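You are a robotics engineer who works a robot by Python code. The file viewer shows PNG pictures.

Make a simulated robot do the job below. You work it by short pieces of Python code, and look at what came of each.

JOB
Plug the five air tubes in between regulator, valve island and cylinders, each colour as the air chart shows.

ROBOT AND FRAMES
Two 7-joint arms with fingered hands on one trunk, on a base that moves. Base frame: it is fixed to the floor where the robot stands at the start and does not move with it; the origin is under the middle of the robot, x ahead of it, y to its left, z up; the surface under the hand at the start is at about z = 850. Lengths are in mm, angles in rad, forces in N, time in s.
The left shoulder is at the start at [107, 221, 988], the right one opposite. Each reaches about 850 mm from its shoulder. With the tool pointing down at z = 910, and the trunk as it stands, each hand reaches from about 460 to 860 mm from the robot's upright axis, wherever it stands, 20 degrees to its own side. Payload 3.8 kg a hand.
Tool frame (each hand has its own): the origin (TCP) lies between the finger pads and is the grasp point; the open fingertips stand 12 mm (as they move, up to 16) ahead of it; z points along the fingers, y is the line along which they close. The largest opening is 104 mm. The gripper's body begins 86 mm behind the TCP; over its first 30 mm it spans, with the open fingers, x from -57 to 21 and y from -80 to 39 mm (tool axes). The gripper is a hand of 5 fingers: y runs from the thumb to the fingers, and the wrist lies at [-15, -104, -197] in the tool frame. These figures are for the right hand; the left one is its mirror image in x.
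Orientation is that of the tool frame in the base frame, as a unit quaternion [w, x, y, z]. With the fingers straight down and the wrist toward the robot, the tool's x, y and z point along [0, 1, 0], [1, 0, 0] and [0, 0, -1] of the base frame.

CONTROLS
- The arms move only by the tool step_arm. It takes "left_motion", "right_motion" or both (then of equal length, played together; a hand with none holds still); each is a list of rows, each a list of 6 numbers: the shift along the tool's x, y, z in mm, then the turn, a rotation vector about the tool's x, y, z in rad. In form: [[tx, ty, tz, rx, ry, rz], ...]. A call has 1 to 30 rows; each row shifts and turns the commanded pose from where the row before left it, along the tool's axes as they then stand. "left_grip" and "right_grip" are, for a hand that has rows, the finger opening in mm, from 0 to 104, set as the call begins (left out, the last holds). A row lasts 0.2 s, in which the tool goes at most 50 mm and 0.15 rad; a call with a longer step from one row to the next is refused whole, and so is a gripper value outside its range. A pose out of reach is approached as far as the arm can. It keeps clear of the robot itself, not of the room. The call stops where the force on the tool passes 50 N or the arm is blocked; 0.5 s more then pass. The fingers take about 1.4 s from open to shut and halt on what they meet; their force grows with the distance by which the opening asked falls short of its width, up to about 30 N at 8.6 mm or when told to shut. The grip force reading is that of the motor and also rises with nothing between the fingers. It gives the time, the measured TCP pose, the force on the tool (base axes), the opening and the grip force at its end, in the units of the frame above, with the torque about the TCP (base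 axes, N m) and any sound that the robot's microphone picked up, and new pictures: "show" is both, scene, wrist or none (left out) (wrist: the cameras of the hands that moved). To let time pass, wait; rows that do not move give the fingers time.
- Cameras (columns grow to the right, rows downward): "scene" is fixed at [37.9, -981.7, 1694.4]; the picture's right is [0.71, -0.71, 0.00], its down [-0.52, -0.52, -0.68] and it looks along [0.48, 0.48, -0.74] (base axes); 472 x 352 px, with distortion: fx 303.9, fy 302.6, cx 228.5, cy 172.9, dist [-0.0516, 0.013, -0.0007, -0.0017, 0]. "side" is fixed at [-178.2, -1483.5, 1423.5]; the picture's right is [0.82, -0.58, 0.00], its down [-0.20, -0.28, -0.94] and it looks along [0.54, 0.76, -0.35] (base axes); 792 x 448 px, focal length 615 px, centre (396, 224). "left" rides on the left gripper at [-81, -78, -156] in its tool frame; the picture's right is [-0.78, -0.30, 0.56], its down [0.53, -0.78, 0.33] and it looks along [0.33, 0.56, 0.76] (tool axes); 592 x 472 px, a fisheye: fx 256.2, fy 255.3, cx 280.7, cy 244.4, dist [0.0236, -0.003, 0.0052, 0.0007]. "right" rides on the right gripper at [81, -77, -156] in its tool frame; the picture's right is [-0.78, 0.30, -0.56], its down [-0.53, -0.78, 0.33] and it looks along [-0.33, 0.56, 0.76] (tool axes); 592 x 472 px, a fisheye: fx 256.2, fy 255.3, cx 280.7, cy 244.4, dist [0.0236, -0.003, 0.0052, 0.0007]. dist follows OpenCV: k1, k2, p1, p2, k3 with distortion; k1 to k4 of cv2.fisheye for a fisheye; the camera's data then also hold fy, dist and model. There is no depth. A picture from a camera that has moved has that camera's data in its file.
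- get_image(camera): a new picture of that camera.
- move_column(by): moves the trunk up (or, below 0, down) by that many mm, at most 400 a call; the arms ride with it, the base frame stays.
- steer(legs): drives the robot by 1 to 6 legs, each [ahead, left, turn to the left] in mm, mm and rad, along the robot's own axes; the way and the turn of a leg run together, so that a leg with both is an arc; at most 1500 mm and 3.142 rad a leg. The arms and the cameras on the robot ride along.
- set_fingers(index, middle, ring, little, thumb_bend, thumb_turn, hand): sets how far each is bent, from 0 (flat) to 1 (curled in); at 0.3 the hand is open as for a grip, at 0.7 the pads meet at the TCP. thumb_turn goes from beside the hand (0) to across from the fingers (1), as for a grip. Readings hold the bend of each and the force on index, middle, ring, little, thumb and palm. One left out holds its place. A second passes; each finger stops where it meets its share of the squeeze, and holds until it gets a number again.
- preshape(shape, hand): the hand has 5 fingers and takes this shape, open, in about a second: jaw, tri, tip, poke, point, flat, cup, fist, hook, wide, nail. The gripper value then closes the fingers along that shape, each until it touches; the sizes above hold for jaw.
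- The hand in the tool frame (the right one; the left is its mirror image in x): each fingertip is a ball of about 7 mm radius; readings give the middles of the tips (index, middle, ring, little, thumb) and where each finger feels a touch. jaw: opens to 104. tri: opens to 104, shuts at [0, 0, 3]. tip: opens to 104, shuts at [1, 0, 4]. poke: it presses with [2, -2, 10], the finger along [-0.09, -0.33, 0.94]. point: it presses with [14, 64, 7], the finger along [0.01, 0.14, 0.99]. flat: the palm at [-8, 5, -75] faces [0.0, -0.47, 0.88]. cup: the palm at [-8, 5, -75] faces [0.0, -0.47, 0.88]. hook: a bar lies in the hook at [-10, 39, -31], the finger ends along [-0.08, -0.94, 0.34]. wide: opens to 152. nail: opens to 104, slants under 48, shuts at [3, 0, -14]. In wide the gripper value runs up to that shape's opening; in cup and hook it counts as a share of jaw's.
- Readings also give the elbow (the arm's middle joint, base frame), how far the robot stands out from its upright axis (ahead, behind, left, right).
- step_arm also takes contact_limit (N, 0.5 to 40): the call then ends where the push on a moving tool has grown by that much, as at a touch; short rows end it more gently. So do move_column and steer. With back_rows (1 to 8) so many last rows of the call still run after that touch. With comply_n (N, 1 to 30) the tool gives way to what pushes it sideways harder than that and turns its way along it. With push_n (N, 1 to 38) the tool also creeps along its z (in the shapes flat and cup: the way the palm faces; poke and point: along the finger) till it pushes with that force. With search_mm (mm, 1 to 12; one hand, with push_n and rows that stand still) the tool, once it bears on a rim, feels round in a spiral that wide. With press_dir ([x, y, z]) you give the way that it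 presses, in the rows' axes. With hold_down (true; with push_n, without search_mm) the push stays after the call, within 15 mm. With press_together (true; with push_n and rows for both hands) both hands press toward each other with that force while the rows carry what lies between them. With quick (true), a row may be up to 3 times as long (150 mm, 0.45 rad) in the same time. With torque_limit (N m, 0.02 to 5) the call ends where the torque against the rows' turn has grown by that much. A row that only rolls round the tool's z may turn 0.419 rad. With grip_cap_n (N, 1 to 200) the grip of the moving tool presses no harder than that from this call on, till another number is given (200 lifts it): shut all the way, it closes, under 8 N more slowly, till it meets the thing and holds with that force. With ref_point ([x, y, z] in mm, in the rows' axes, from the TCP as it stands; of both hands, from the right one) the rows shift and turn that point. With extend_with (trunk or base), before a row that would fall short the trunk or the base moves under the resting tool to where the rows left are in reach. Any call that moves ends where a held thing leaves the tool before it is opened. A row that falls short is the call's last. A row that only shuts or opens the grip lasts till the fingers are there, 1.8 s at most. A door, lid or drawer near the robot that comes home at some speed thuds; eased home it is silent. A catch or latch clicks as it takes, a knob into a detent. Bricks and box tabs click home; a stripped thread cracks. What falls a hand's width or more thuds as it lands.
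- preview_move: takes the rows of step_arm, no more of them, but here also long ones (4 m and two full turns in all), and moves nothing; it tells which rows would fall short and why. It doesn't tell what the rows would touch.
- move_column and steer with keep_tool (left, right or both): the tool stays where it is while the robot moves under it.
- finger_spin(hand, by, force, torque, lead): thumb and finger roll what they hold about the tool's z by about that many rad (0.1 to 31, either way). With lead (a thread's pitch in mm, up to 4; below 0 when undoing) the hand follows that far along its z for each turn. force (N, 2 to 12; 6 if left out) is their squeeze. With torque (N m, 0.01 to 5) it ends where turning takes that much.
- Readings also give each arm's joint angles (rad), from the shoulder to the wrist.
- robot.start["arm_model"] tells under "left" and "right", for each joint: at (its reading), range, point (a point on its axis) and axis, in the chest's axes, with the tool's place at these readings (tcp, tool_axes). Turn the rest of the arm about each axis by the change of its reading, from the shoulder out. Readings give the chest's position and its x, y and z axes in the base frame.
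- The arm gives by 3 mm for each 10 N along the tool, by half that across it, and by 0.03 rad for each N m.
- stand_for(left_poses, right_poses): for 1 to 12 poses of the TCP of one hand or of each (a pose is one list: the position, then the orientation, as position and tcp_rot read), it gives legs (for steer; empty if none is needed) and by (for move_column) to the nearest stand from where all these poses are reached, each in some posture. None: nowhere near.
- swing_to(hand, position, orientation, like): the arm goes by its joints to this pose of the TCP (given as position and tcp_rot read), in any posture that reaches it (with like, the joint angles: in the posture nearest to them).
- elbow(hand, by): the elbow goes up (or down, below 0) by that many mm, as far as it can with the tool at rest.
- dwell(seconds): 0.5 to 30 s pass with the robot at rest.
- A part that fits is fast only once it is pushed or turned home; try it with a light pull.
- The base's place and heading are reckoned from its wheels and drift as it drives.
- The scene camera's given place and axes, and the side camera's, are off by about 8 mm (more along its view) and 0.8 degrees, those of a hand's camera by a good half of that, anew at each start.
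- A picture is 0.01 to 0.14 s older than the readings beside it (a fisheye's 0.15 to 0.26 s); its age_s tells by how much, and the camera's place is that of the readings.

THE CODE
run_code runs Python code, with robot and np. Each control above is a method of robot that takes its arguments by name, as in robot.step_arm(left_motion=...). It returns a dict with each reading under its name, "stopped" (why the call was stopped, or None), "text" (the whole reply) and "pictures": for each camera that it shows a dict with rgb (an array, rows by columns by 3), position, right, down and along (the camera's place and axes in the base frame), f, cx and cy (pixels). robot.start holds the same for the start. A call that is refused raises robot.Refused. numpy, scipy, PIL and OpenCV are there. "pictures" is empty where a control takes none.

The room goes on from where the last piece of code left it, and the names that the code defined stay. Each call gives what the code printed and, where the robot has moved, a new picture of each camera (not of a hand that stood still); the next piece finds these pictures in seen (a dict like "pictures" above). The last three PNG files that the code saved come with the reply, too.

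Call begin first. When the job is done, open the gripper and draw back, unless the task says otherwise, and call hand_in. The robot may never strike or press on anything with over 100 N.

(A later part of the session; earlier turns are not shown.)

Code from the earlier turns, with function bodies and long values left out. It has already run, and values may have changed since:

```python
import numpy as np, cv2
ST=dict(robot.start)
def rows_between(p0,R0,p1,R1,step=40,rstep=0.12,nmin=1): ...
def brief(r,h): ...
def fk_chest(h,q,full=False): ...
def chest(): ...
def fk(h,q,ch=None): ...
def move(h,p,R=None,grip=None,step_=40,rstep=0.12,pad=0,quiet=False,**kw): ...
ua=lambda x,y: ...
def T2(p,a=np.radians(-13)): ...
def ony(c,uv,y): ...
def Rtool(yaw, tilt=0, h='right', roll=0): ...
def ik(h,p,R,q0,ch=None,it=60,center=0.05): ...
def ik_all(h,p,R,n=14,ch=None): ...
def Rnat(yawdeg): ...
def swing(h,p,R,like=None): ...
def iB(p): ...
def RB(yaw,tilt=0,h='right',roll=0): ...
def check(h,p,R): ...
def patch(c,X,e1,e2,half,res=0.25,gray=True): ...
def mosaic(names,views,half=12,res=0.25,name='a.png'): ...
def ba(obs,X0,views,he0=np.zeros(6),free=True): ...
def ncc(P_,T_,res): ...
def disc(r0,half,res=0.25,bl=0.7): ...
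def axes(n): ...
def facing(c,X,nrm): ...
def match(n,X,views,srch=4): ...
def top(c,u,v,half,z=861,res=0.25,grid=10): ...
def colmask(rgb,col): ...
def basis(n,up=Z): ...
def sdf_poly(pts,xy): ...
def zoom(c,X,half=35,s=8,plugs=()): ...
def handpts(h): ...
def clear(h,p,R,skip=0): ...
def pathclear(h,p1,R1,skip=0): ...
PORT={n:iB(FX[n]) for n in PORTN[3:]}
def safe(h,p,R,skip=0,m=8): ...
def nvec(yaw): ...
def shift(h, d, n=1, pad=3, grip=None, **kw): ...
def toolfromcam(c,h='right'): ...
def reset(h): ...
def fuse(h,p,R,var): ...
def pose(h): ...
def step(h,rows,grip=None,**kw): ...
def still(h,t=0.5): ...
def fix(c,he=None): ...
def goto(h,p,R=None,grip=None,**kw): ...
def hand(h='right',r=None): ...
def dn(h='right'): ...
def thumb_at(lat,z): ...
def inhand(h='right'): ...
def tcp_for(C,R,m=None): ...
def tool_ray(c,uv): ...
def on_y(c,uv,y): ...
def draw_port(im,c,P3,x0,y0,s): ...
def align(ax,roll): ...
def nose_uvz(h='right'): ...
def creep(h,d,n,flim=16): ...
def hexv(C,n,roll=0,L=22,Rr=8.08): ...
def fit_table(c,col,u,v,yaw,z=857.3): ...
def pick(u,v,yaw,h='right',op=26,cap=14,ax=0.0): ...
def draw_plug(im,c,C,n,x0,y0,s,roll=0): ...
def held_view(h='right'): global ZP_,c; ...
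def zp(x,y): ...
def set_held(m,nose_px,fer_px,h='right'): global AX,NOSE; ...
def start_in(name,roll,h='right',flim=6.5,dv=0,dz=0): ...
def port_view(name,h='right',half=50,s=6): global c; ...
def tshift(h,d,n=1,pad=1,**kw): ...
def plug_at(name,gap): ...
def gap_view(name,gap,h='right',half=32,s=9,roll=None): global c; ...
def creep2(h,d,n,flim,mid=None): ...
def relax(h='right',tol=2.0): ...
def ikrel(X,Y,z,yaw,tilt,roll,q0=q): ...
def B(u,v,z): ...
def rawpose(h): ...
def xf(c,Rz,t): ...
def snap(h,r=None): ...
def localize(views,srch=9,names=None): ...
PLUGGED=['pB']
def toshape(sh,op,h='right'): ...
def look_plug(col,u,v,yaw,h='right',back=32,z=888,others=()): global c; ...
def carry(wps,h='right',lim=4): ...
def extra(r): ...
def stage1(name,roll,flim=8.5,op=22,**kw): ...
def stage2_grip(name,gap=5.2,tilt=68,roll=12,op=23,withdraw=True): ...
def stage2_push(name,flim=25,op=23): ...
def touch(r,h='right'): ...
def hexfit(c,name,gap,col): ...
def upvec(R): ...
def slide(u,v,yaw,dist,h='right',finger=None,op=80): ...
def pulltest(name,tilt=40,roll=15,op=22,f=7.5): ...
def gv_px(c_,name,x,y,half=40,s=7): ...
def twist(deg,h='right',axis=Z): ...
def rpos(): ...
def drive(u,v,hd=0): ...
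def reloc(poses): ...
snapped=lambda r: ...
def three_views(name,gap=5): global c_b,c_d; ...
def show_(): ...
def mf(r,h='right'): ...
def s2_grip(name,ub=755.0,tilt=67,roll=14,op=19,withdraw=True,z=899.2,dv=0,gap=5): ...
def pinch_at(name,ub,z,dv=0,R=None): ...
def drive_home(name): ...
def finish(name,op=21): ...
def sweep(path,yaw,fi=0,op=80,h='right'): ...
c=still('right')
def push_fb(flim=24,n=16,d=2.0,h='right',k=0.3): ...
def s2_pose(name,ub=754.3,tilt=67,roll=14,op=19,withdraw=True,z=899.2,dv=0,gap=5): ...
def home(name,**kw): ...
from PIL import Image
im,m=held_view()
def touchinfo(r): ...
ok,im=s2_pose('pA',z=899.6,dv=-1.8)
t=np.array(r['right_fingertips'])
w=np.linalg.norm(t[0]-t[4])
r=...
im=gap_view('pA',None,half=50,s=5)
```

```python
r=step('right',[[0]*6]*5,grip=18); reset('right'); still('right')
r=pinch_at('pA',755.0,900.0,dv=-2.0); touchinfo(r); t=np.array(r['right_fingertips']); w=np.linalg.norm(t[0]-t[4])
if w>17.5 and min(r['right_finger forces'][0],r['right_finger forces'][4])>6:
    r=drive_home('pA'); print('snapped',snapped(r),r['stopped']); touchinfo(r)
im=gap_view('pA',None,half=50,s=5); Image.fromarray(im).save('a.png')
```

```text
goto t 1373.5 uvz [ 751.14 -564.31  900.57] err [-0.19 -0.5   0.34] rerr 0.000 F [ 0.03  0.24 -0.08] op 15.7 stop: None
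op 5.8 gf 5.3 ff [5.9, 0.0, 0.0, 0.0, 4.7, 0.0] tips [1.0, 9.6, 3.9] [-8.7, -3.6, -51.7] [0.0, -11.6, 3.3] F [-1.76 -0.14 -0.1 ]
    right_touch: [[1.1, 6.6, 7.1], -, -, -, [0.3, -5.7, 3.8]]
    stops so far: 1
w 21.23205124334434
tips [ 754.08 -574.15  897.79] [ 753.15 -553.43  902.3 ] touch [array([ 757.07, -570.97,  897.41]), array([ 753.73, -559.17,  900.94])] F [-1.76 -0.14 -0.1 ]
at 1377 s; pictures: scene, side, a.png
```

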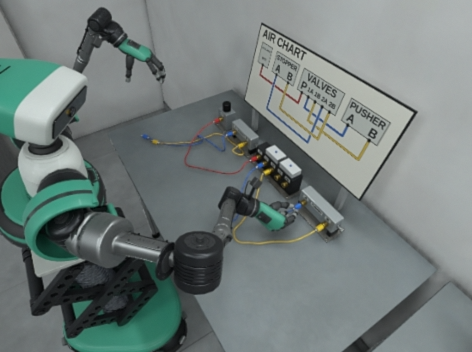

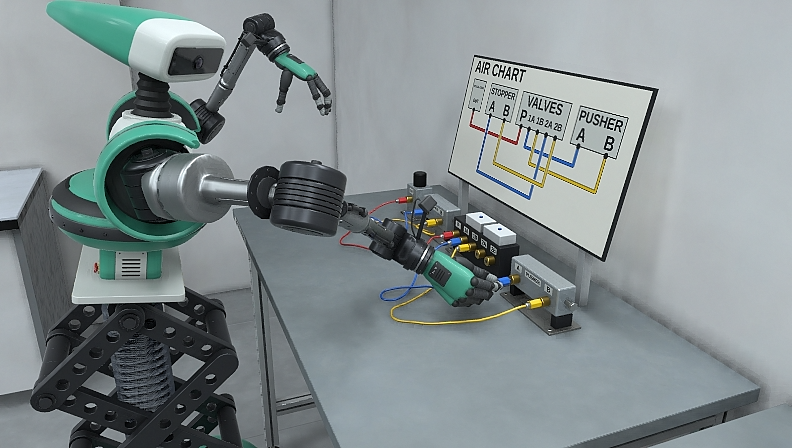

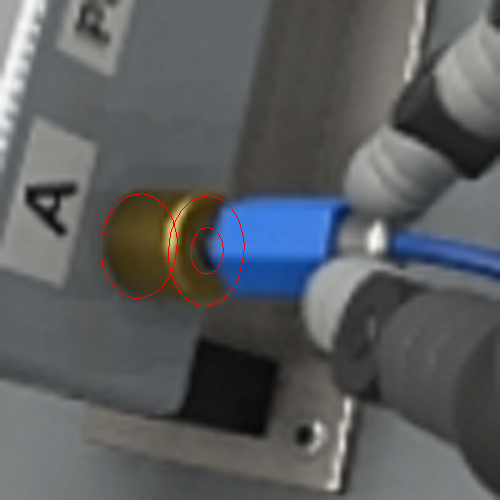

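```python
r=step('right',[[0]*6]*5,grip=19); reset('right'); still('right')
r=pinch_at('pA',752.9,899.7,dv=-2.0); touchinfo(r); t=np.array(r['right_fingertips']); w=np.linalg.norm(t[0]-t[4])
if w>17.5 and min(r['right_finger forces'][0],r['right_finger forces'][4])>6:
    r=drive_home('pA'); print('snapped',snapped(r),r['stopped']); touchinfo(r)
im=gap_view('pA',None,half=50,s=5); Image.fromarray(im).save('a.png')
```

```text
goto t 1380.0 uvz [ 748.85 -564.2   900.23] err [-0.38 -0.39  0.31] rerr 0.000 F [0.1  0.35 0.1 ] op 15.0 stop: None
op 5.1 gf 10.0 ff [8.1, 0.0, 0.1, 0.1, 8.7, 0.0] tips [2.2, 7.7, 3.8] [-7.3, -1.9, -58.2] [-0.5, -10.9, 2.8] F [ 0.17  0.43 -0.06]
    right_touch: [[1.1, 3.9, 4.0], -, -, -, [-0.1, -6.1, 3.7]]
    stops so far: 1
w 18.821530224718714
tips [ 752.55 -572.31  899.48] [ 750.57 -553.76  901.96] touch [array([ 752.31, -568.36,  899.34]), array([ 751.56, -558.42,  900.81])] F [ 0.17  0.43 -0.06]
[ 752.84 -563.25  899.32] F [-2.22  0.06 -0.15] w 18.8 dx 2.7 9.0 9.4 []
[ 753.68 -562.55  901.36] F [-5.28 -0.38  0.29] w 18.6 dx 1.8 9.8 9.6 []
[ 754.19 -562.54  901.16] F [-6.86 -0.04  0.16] w 18.6 dx 1.8 11.1 10.7 []
[ 753.69 -565.04  899.65] F [-9.91 -0.32  0.09] w 17.7 dx 1.5 12.0 11.1 []
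[ 754.96 -563.42  899.75] F [-12.28  -0.3   -0.34] w 17.7 dx 1.5 13.1 11.4 []
[ 756.7  -563.42  899.21] F [-13.74   0.39  -0.33] w 18.5 dx 1.1 13.3 12.2 []
[ 760.57 -563.14  900.32] F [-11.67  -0.06   0.14] w 18.9 dx 0.4 12.6 11.5 ['heard: snap']
snapped True None
tips [ 760.98 -572.32  898.07] [ 760.15 -553.96  902.56] touch [array([ 762.73, -568.21,  899.34]), array([ 760.61, -559.1 ,  900.86])] F [-11.67  -0.06   0.14]
at 1390 s; pictures: scene, right, side, a.png
```

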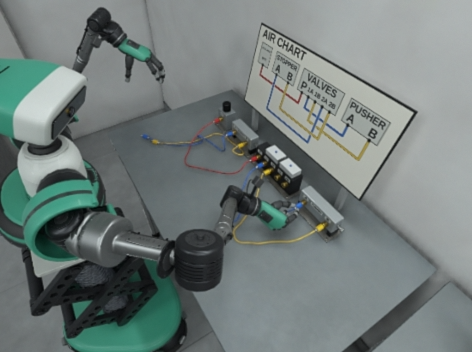

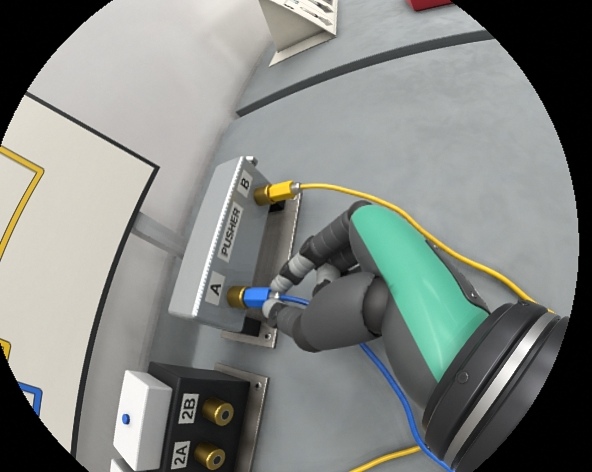

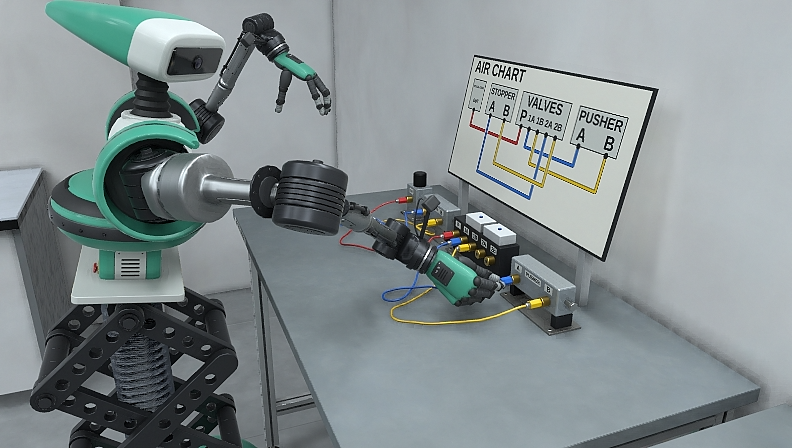

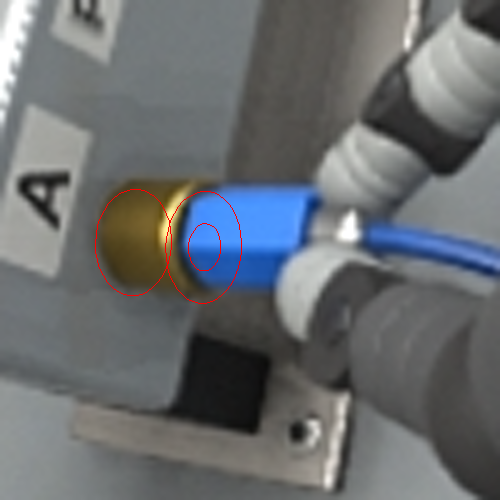

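```python
PORT['pA']=PORT['pA']+[0,-2,0]
im=finish('pA'); Image.fromarray(im).save('a.png'); print(PLUGGED)
PORT['pA']=PORT['pA']+[0,2,0]
```

```text
relax [-4.21  0.38 -0.37]
relax [-1.63  0.06 -0.01]
goto t 1399.5 uvz [ 771.54 -577.74  934.11] err [ 0.32 -0.06 -0.18] rerr 0.002 F [ 0.05 -0.2  -0.23] op 22.0 stop: None
goto t 1402.2 uvz [ 771.17 -564.75  901.62] err [-0.06 -0.18 -0.22] rerr 0.001 F [-0.12  0.18 -0.01] op 22.0 stop: None
op 8.3 gf 15.9 ff [15.6, 0.1, 0.0, 0.1, 16.3, 0.0] tips [0.3, 8.6, 4.2] [-8.1, -1.7, -58.3] [-0.3, -14.7, 3.1] F [0.04 0.36 0.06]
    right_touch: [[1.1, 5.5, 3.1], -, -, -, [0.5, -8.9, 2.9]]
    stops so far: 1
[ 773.32 -561.29  900.35] F [2.86 0.12 0.19] op 8.2 [0.3 8.6 4.2] [ -0.3 -14.7   3.1] 15.6 15.3 []
[ 773.13 -561.29  901.72] F [ 6.71  0.16 -0.16] op 8.2 [0.3 8.6 4.2] [  0.4 -13.8   3. ] 15.0 14.5 []
[ 772.84 -561.83  901.39] F [10.06  0.22  0.02] op 7.9 [0.3 8.6 4.2] [  1.6 -14.8   3.5] 14.5 14.2 []
relax [ 3.33  0.48 -0.2 ]
relax [ 0.79 -0.08 -0.01]
goto t 1416.5 uvz [ 735.04 -553.14  954.5 ] err [ 0.04 -0.74 -0.5 ] rerr 0.005 F [-0.05  0.11  0.16] op 20.1 stop: None
['pB', 'sB', 'P', 'sA', 'OUT', '1A', '1B', 'pA']
at 1417 s; pictures: scene, right, side, a.png
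```

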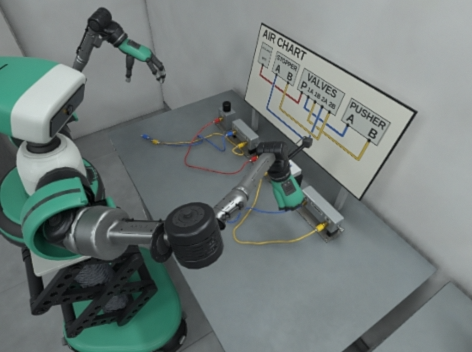

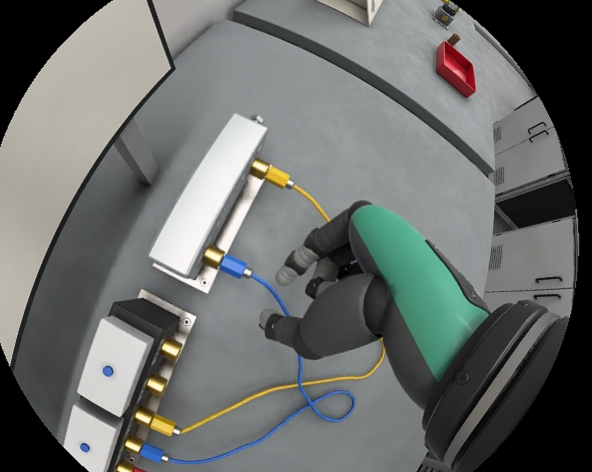

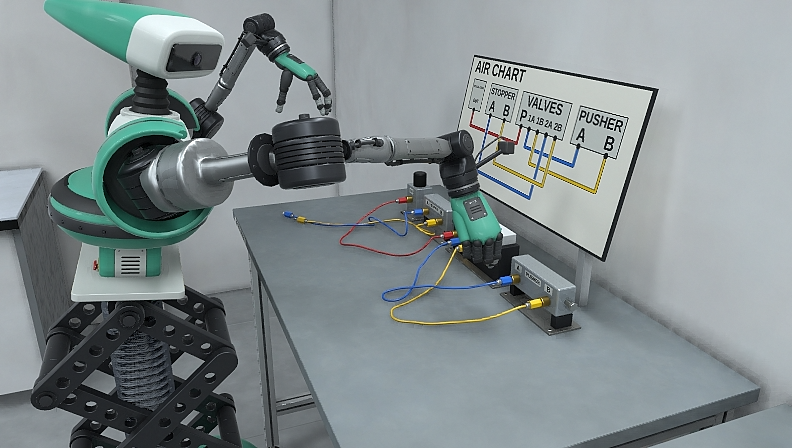

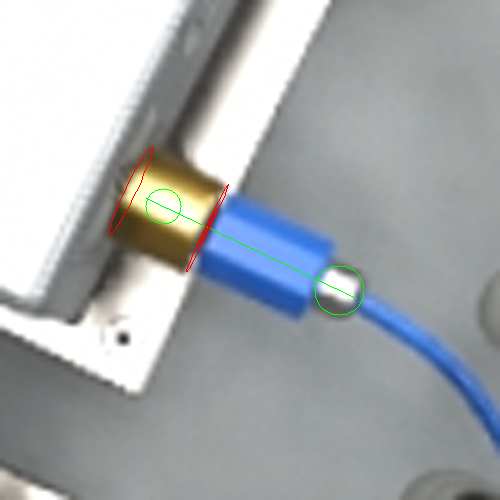

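```python
R=RB(0,15,roll=20); p=B(680,-440,990); safe('right',p,R); goto('right',p,R)
drive(122,-100)
LV=reloc([(735,-400,955,0,15,20),(690,-380,950,0,45,15),(700,-250,960,10,35,15)])
print(rpos())
Image.fromarray(np.hstack([zoom(fix(v),B(*PORT['2A']),60,4)[0] for v in LV])).save('a.png')
```

```text
goto t 1418.6 uvz [ 680.51 -439.3   990.28] err [0.51 0.7  0.28] rerr 0.001 F [-0.53  0.11  0.27] op 20.1 stop: None
drive None (np.float64(121.92899091121652), np.float64(-103.12138228980844), np.float64(8.337345181708145e-05))
goto t 1422.1 uvz [ 734.94 -400.03  955.23] err [-0.06 -0.03  0.23] rerr 0.003 F [ 0.49 -0.6   0.25] op 20.1 stop: None
goto t 1424.4 uvz [ 690.27 -379.77  949.71] err [ 0.27  0.23 -0.29] rerr 0.001 F [-0.15  0.24  0.56] op 20.1 stop: None
goto t 1426.5 uvz [ 700.52 -249.9   960.27] err [0.52 0.1  0.27] rerr 0.001 F [-0.    0.48 -0.17] op 20.1 stop: None
n 21 x [-0.8   0.14  0.11  0.12] rms 0.34
n 21 x [-0.    0.   -0.    0.12] rms 0.34
n 21 x [ 0.    0.   -0.    0.12] rms 0.34
['2A', 'l1A', 'l1B', 'l2A', 'l2B', 'lP', 'led1', 'led2', 'psL', 'rsR', 'ssR', 'vsL', 'vsR']
(np.float64(120.84175138909657), np.float64(-104.03386804099692), np.float64(8.337345181708145e-05))
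at 1427 s; pictures: scene, right, left, side, a.png
```

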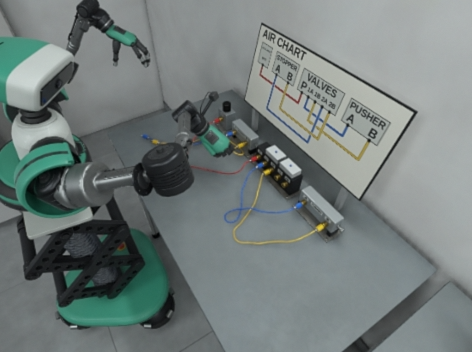

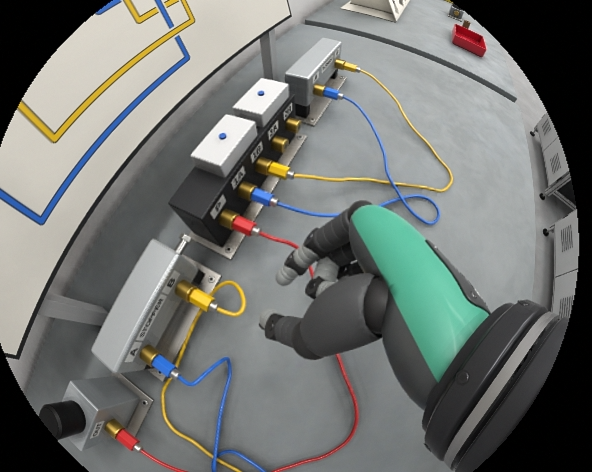

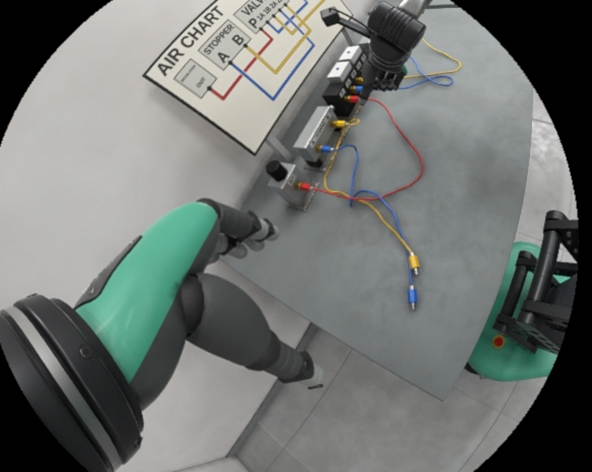

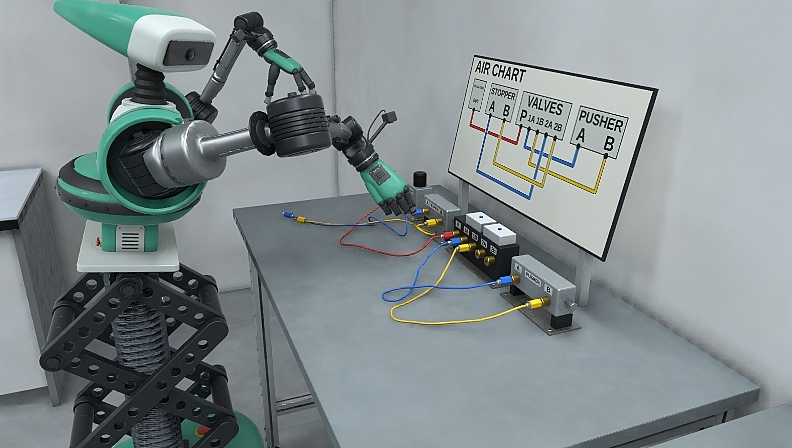

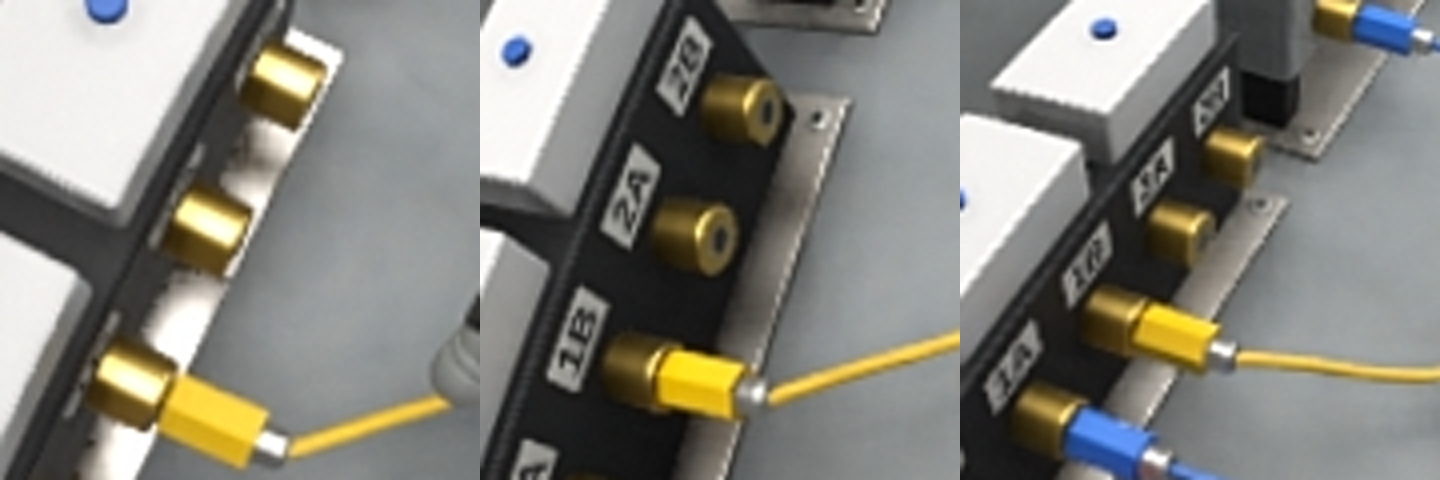

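```python
R=RB(30,0); p=B(640,-170,960); safe('right',p,R); goto('right',p,R)
toshape('nail',27)
R=RB(65,0); p=B(625,-110,915); safe('right',p,R); goto('right',p,R); c1=still('right')
Image.fromarray(top(c1,690,-80,130,z=856,res=0.28,grid=20)).save('a.png')
R=RB(100,0); p=B(550,-40,915); safe('right',p,R); goto('right',p,R); c2=still('right'); print(ST['right_joint angles'])
Image.fromarray(top(c2,590,10,140,z=856,res=0.3,grid=20)).save('b.png')
```

```text
goto t 1429.2 uvz [ 639.68 -170.41  960.17] err [-0.32 -0.41  0.17] rerr 0.002 F [-0.06  0.2   0.15] op 20.1 stop: None
goto t 1434.6 uvz [ 624.53 -110.43  915.8 ] err [-0.47 -0.43  0.8 ] rerr 0.002 F [-0.02  0.27 -0.27] op 27.5 stop: None
goto t 1436.9 uvz [549.72 -39.99 915.35] err [-0.28  0.01  0.35] rerr 0.001 F [-0.27  0.43 -0.04] op 27.5 stop: None
[2.133, 0.272, -1.96, 2.051, -2.026, 1.192, -1.389]
at 1437 s; pictures: scene, right, side, a.png, b.png
```

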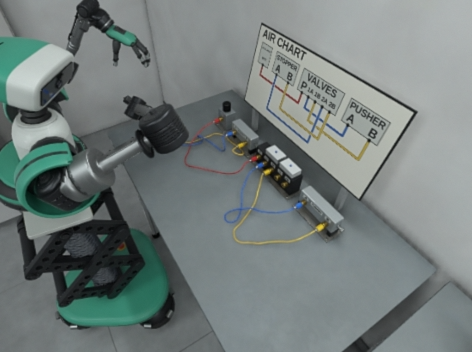

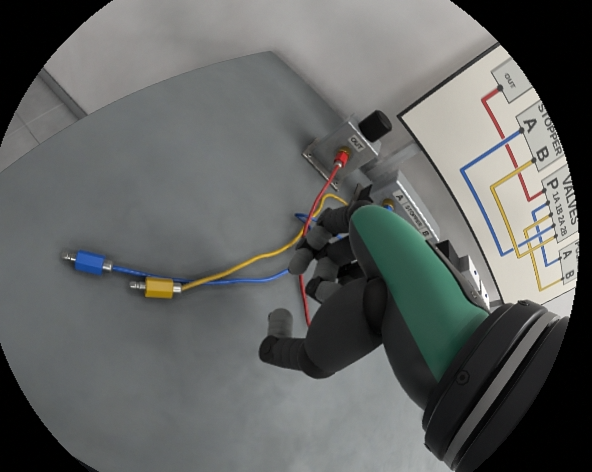

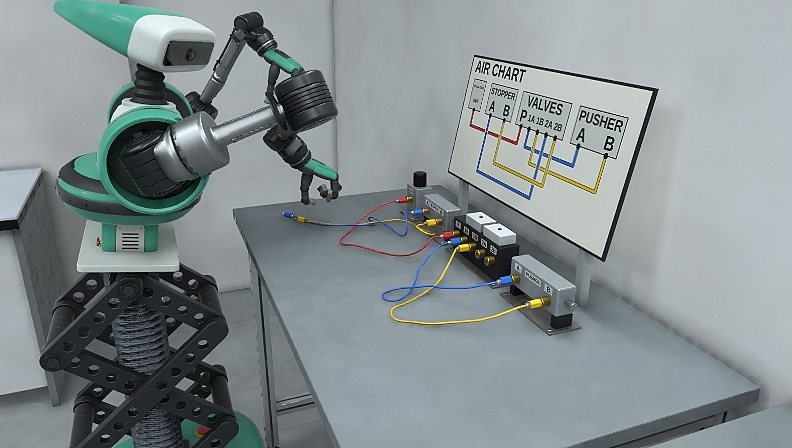

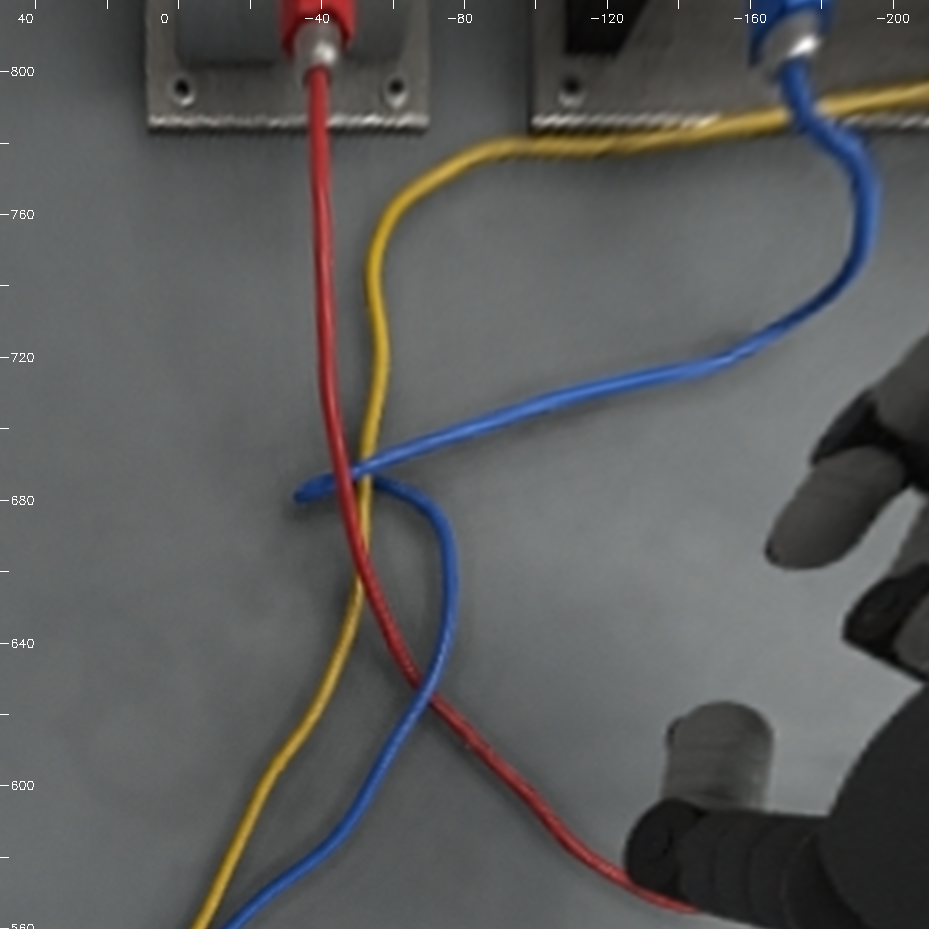

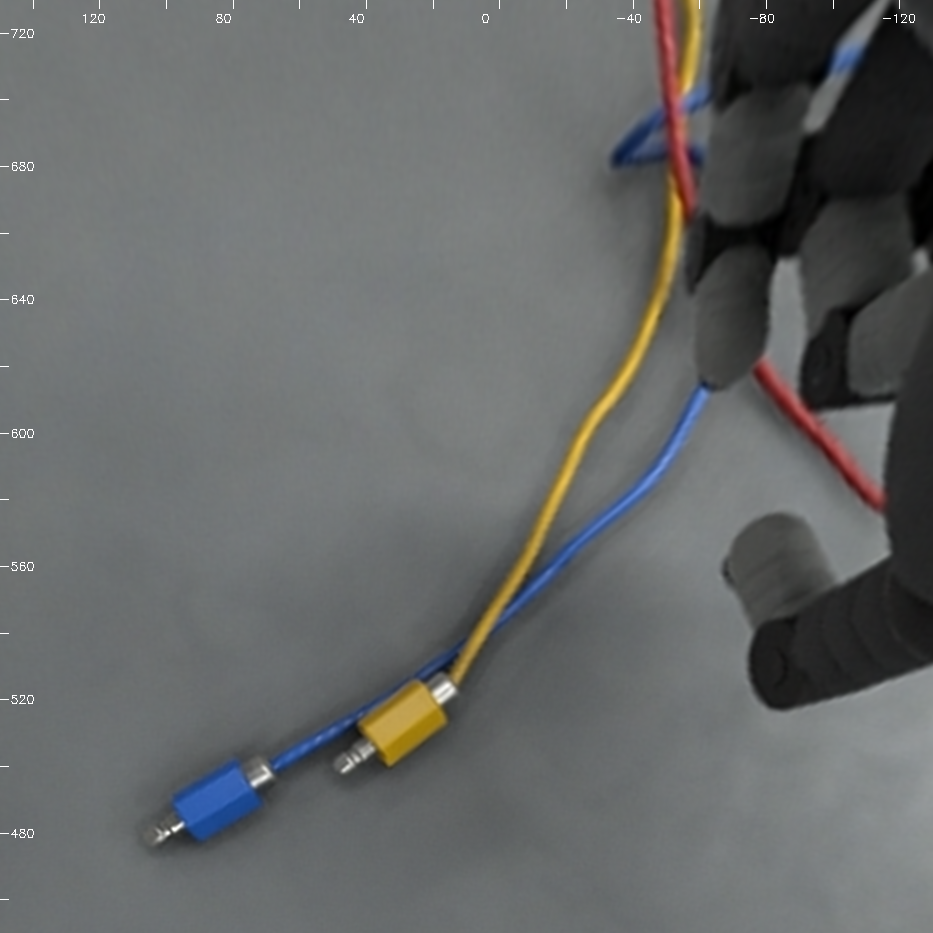

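```python
p,R=pose('left'); print(iB(p))
p2=p+B(-40,70,0)-B(0,0,0)+[0,0,90]; print(check('left',p2,R).split('\n')[0]); goto('left',p2,R)
fs,im=look_plug('y',512,28,125,others=[('b',489,83,117)]); Image.fromarray(im).save('a.png')
Image.fromarray(top(c,512,40,70,z=853,res=0.2,grid=10)).save('b.png')
```

```text
[ 521.16  155.36 1149.7 ]
every row is in reach
goto t 1439.1 uvz [ 480.89  226.62 1239.07] err [-0.27  1.26 -0.63] rerr 0.001 F [-0.46  0.11  0.1 ] op 104.1 stop: None
goto t 1440.6 uvz [530.14   2.06 887.92] err [-0.22  0.27 -0.08] rerr 0.001 F [-0.12  0.35 -0.28] op 27.5 stop: None
plug [512.47  28.33 127.98]
plug [489.43  83.9  120.84]
[2.079, 0.243, -2.002, 2.021, -2.114, 0.908, -1.702] [354.7, -465.0, 1221.2]
at 1441 s; pictures: scene, right, left, side, a.png, b.png
```

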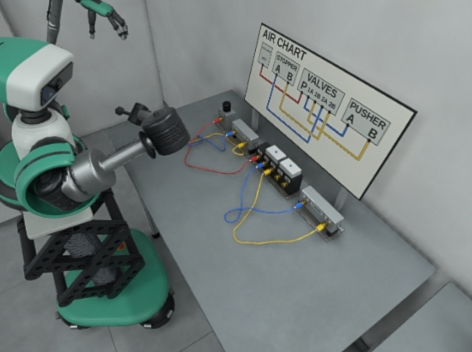

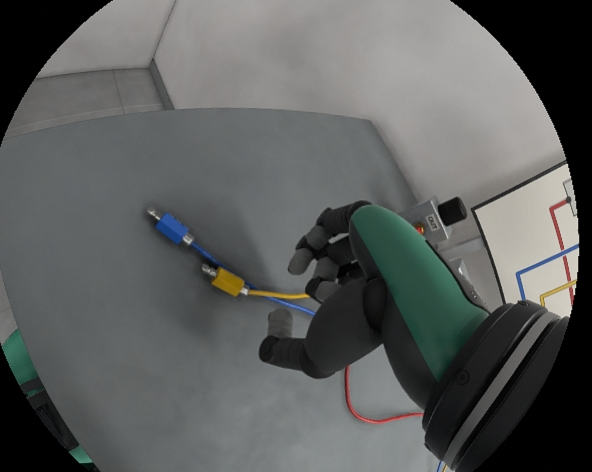

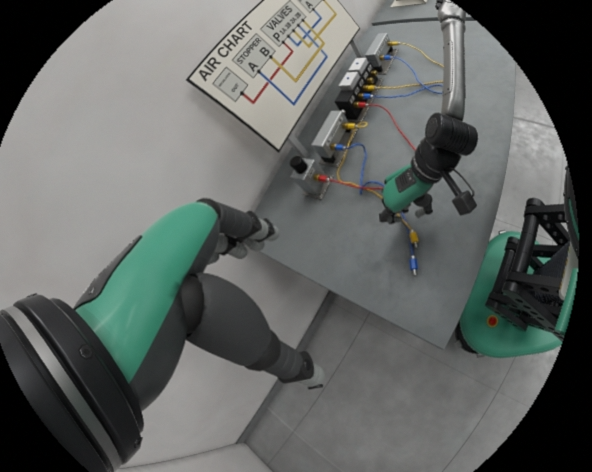

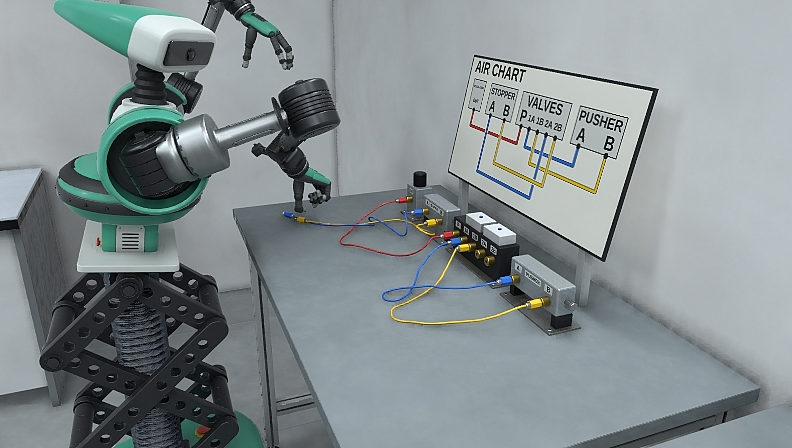

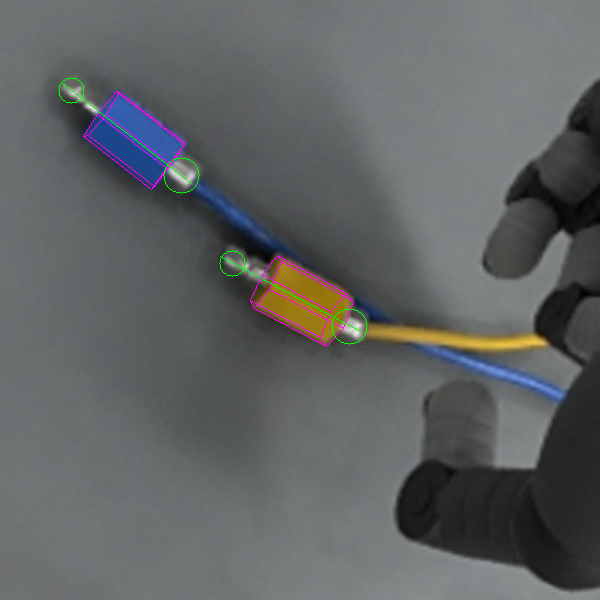

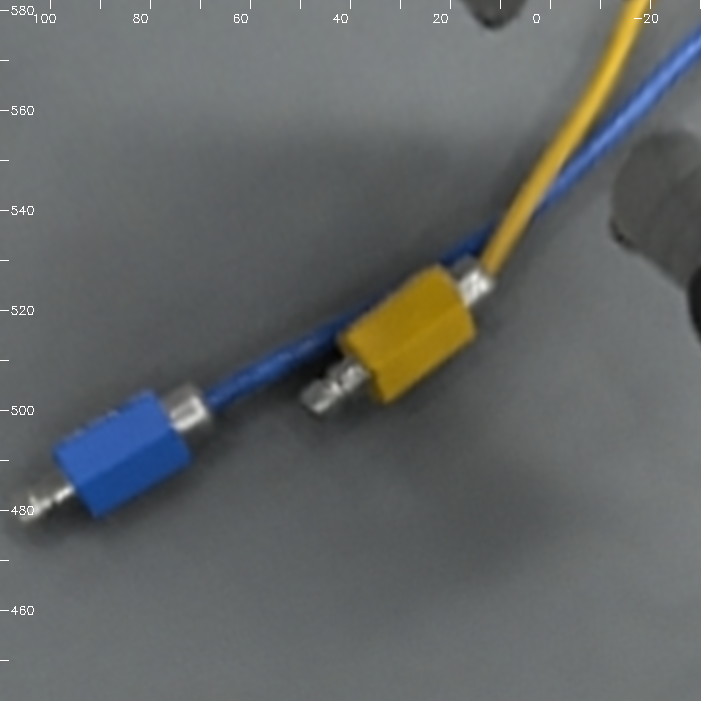

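```python
r=pick(*fs[0],op=28,cap=9)
im,m=held_view(); Image.fromarray(im).save('a.png')
```

```text
goto t 1442.3 uvz [514.4   26.33 863.88] err [ 0.2   0.21 -0.12] rerr 0.001 F [-0.14  0.25 -0.22] op 27.5 stop: None
goto t 1444.6 uvz [514.36  26.13 842.6 ] err [0.16 0.01 2.6 ] rerr 0.003 F [-0.34  0.13  1.1 ] op 27.2 stop: stopped in row 9 (right hand): the force on the tool changed by as much as was asked; the commanded pose now lies on the row's line, as far along as the tool got
op 7.0 gf 5.7 ff [10.2, 0.0, 0.0, 0.1, 8.2, 0.0] tips [3.8, 8.8, -13.9] [-8.6, -4.2, -51.1] [3.6, -14.5, -15.5] F [0.93 0.43 3.47]
    right_touch: [[4.3, 6.7, -12.2], -, -, -, [3.0, -9.5, -14.7]]
    stops so far: 1
op 4.9 gf 9.3 ff [11.7, 0.0, 0.0, 0.1, 11.7, 0.1] tips [2.5, 9.2, -12.1] [-8.2, -2.7, -58.4] [2.8, -14.4, -14.4] F [-0.04 -0.08 -0.22]
    right_touch: [[3.4, 5.3, -12.9], -, -, -, [3.7, -9.7, -14.0]]
    stops so far: 1
tips mid [  2.65  -2.6  -13.25] dx -0.2999999999999998
at 1451 s; pictures: scene, right, side, a.png
```

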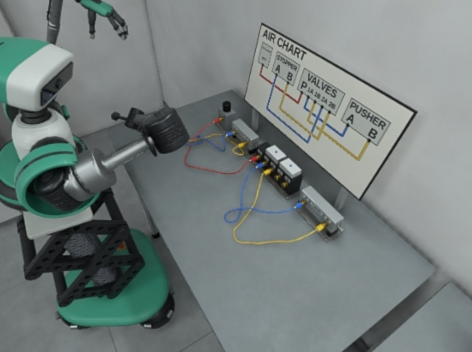

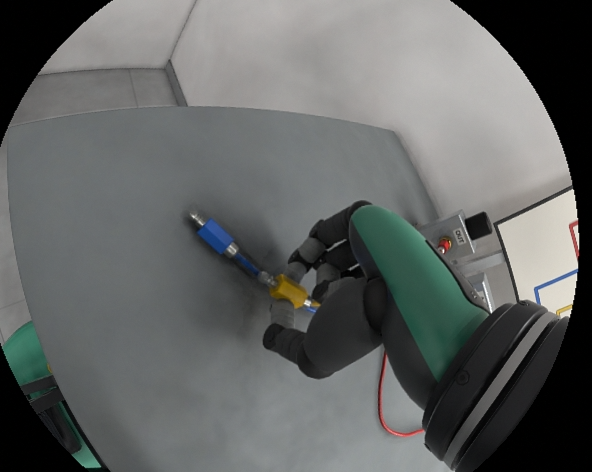

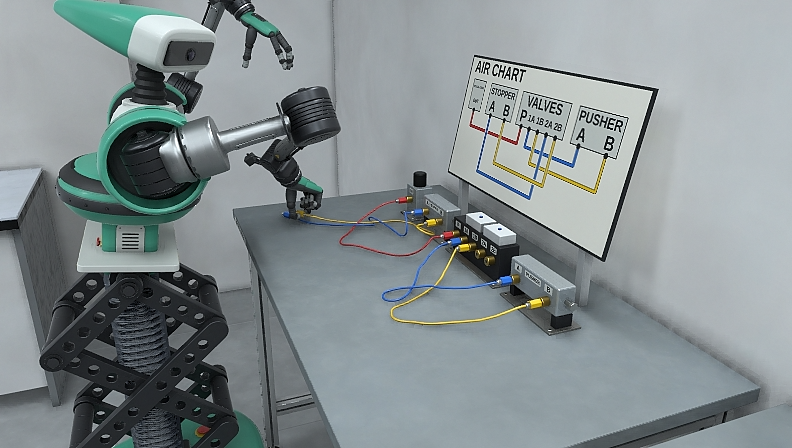

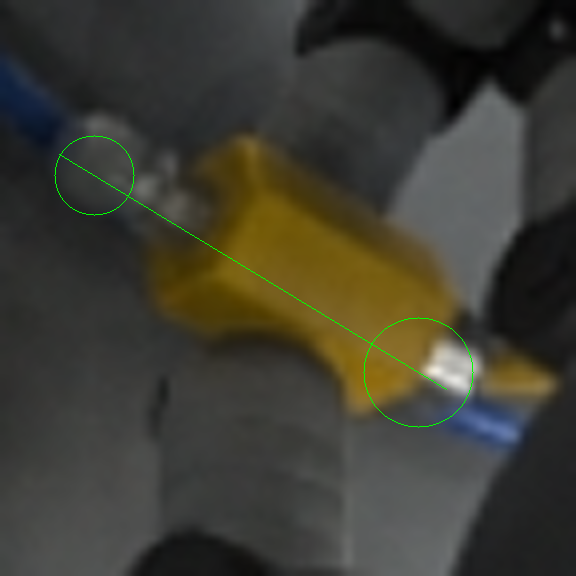

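```python
ok=carry([(545,42,895,122)]); print(ok); c=still('right')
Image.fromarray(top(c,530,40,110,z=853,res=0.3,grid=10)).save('b.png')
```

```text
goto t 1453.6 uvz [546.82  39.29 881.33] err [ 0.34 -0.33  0.33] rerr 0.001 F [ 0.14  0.04 -0.01] op 4.9 stop: None
op 4.9 gf 8.7 ff [11.8, 0.1, 0.0, 0.0, 11.6, 0.0] tips [2.5, 9.2, -12.1] [-8.2, -2.7, -58.4] [2.8, -14.4, -14.4] F [ 0.14  0.04 -0.01]
    right_touch: [[2.6, 4.8, -12.1], -, -, -, [2.8, -9.8, -13.1]]
    stops so far: 1
[2.026, 0.115, -1.969, 1.862, -2.082, 0.942, -1.688] [368.8, -427.8, 1207.2]
True
at 1454 s; pictures: scene, right, side, b.png
```

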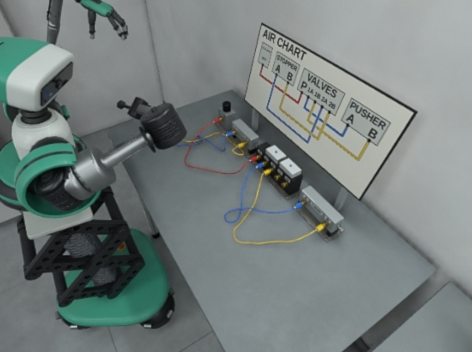

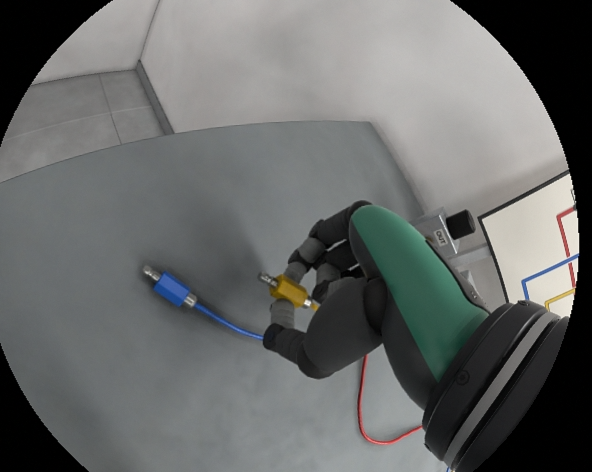

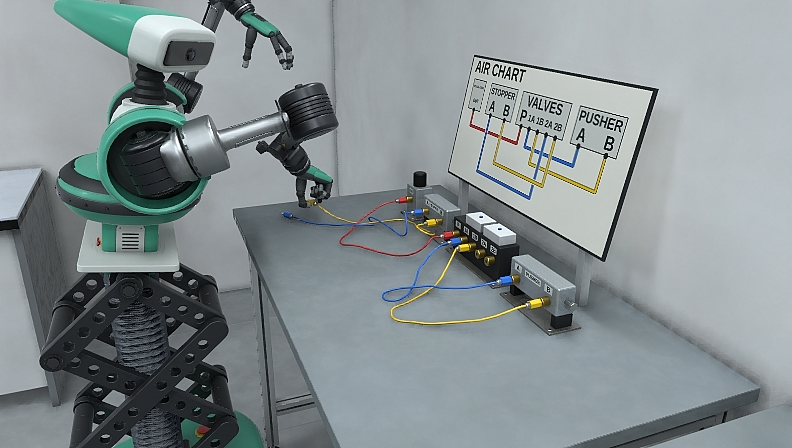

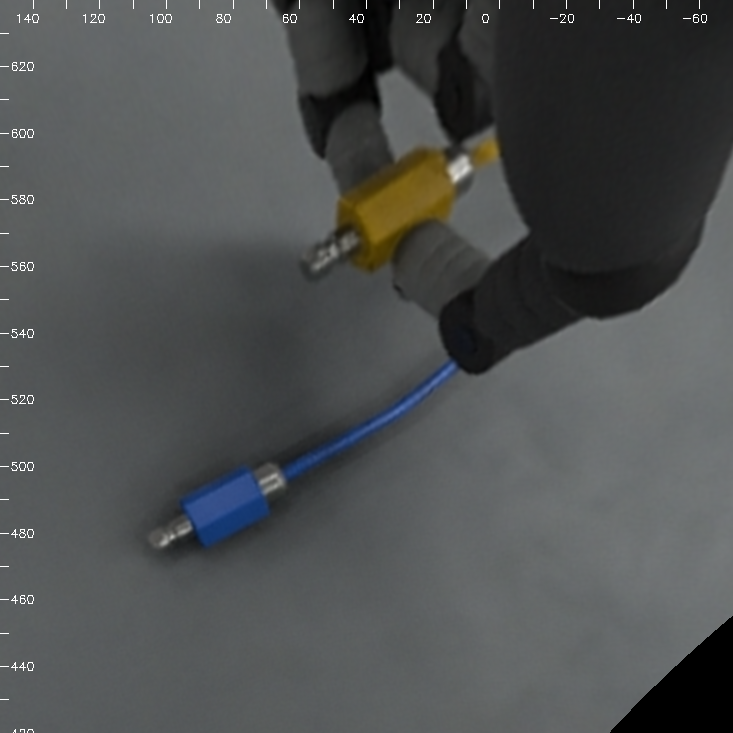

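```python
ok=carry([(605,85,872,105)]); print(ok)
p,R=pose('right'); r=goto('right',p-[0,0,17],R,contact_limit=2,step_=3)
r=step('right',[[0]*6]*5,grip=27); reset('right'); shift('right',(0,0,45),n=3,pad=1)
fs,im=look_plug('b',488,82,118); Image.fromarray(im).save('a.png')
```

```text
goto t 1457.9 uvz [605.57  82.13 858.14] err [-0.15 -0.16  0.14] rerr 0.001 F [ 0.34  0.19 -0.27] op 4.9 stop: None
op 4.9 gf 9.1 ff [11.7, 0.0, 0.0, 0.1, 11.7, 0.1] tips [2.5, 9.2, -12.1] [-8.2, -2.7, -58.4] [2.8, -14.4, -14.4] F [ 0.34  0.19 -0.27]
    right_touch: [[3.8, 5.3, -12.9], -, -, -, [3.0, -10.7, -13.2]]
    stops so far: 1
[1.857, -0.101, -1.911, 1.471, -2.091, 1.117, -1.614] [387.8, -364.7, 1158.9]
True
goto t 1459.8 uvz [607.63  82.71 844.6 ] err [2.06 0.58 3.46] rerr 0.002 F [-0.39 -0.5  -0.3 ] op 5.2 stop: stopped in row 7 (right hand): the force on the tool changed by as much as was asked; the commanded pose now lies on the row's line, as far along as the tool got
goto t 1464.0 uvz [503.48  53.31 889.17] err [ 0.45 -0.44  1.17] rerr 0.003 F [-0.98 -0.69  0.11] op 27.1 stop: None
plug [486.92  82.82 117.41]
[1.67, 0.126, -1.667, 1.937, -2.302, 1.365, -1.728] [375.6, -429.6, 1115.8]
at 1465 s; pictures: scene, right, side, a.png
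```

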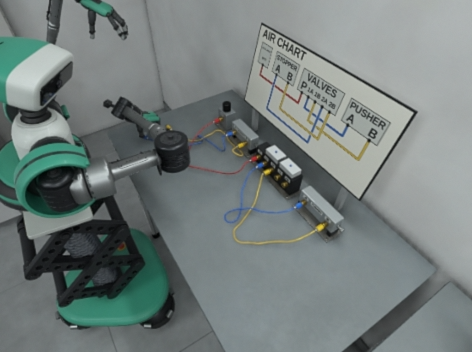

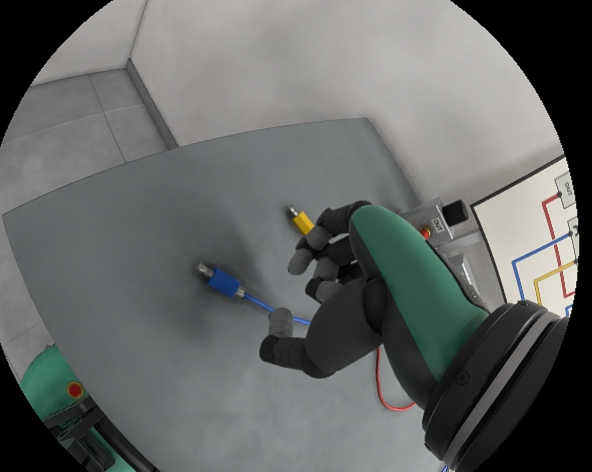

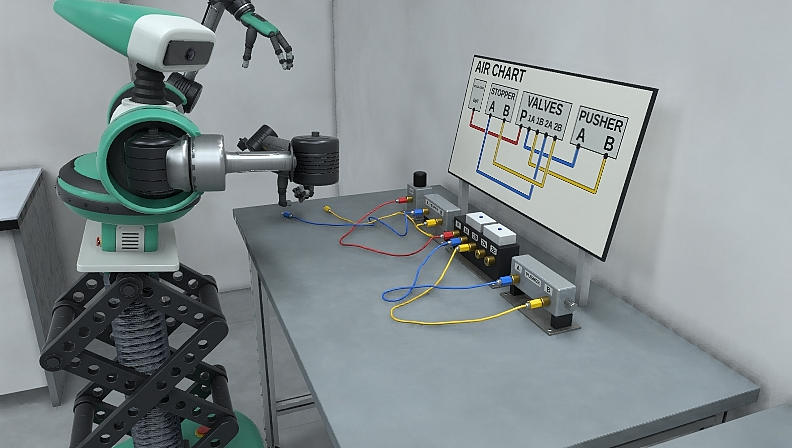

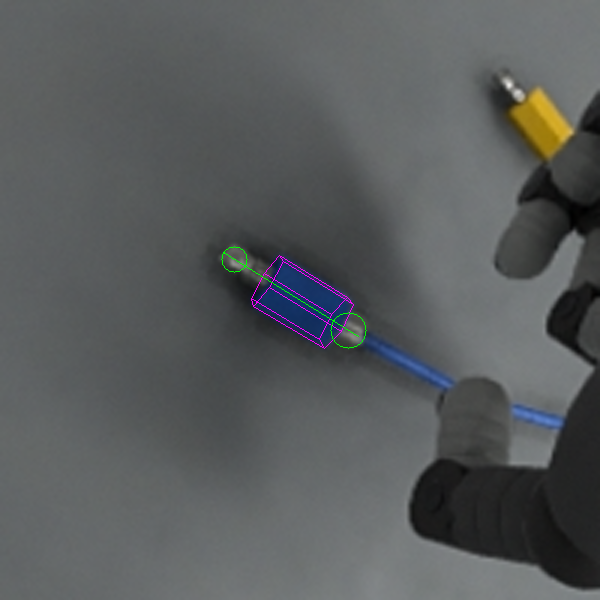

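```python
r=pick(*fs[0],op=25)
im,m=held_view(); Image.fromarray(im).save('a.png')
```

```text
goto t 1465.5 uvz [487.98  80.13 863.89] err [-0.23 -0.21 -0.11] rerr 0.002 F [ 0.27 -0.31  0.18] op 25.9 stop: None
goto t 1467.8 uvz [488.54  81.3  844.8 ] err [0.33 0.97 4.8 ] rerr 0.005 F [0.2  0.87 0.7 ] op 25.6 stop: stopped in row 9 (right hand): the force on the tool changed by as much as was asked; the commanded pose now lies on the row's line, as far along as the tool got
op 12.2 gf 5.3 ff [6.5, 0.0, 0.0, 0.1, 4.8, 0.0] tips [3.0, 11.9, -14.1] [-7.9, -2.9, -55.3] [2.2, -13.6, -14.8] F [0.74 0.41 3.14]
    right_touch: [[3.9, 10.2, -12.9], -, -, -, [2.0, -8.8, -14.7]]
    stops so far: 1
op 9.1 gf 13.9 ff [10.8, 0.1, 0.2, 0.0, 10.9, 0.0] tips [3.9, 10.7, -13.1] [-8.5, -1.8, -57.5] [3.1, -13.8, -15.8] F [ 0.22  0.25 -0.42]
    right_touch: [[3.7, 6.6, -14.8], -, -, -, [3.1, -9.5, -14.2]]
    stops so far: 1
tips mid [  3.5   -1.55 -14.45] dx 0.7999999999999998
at 1474 s; pictures: scene, right, side, a.png
```

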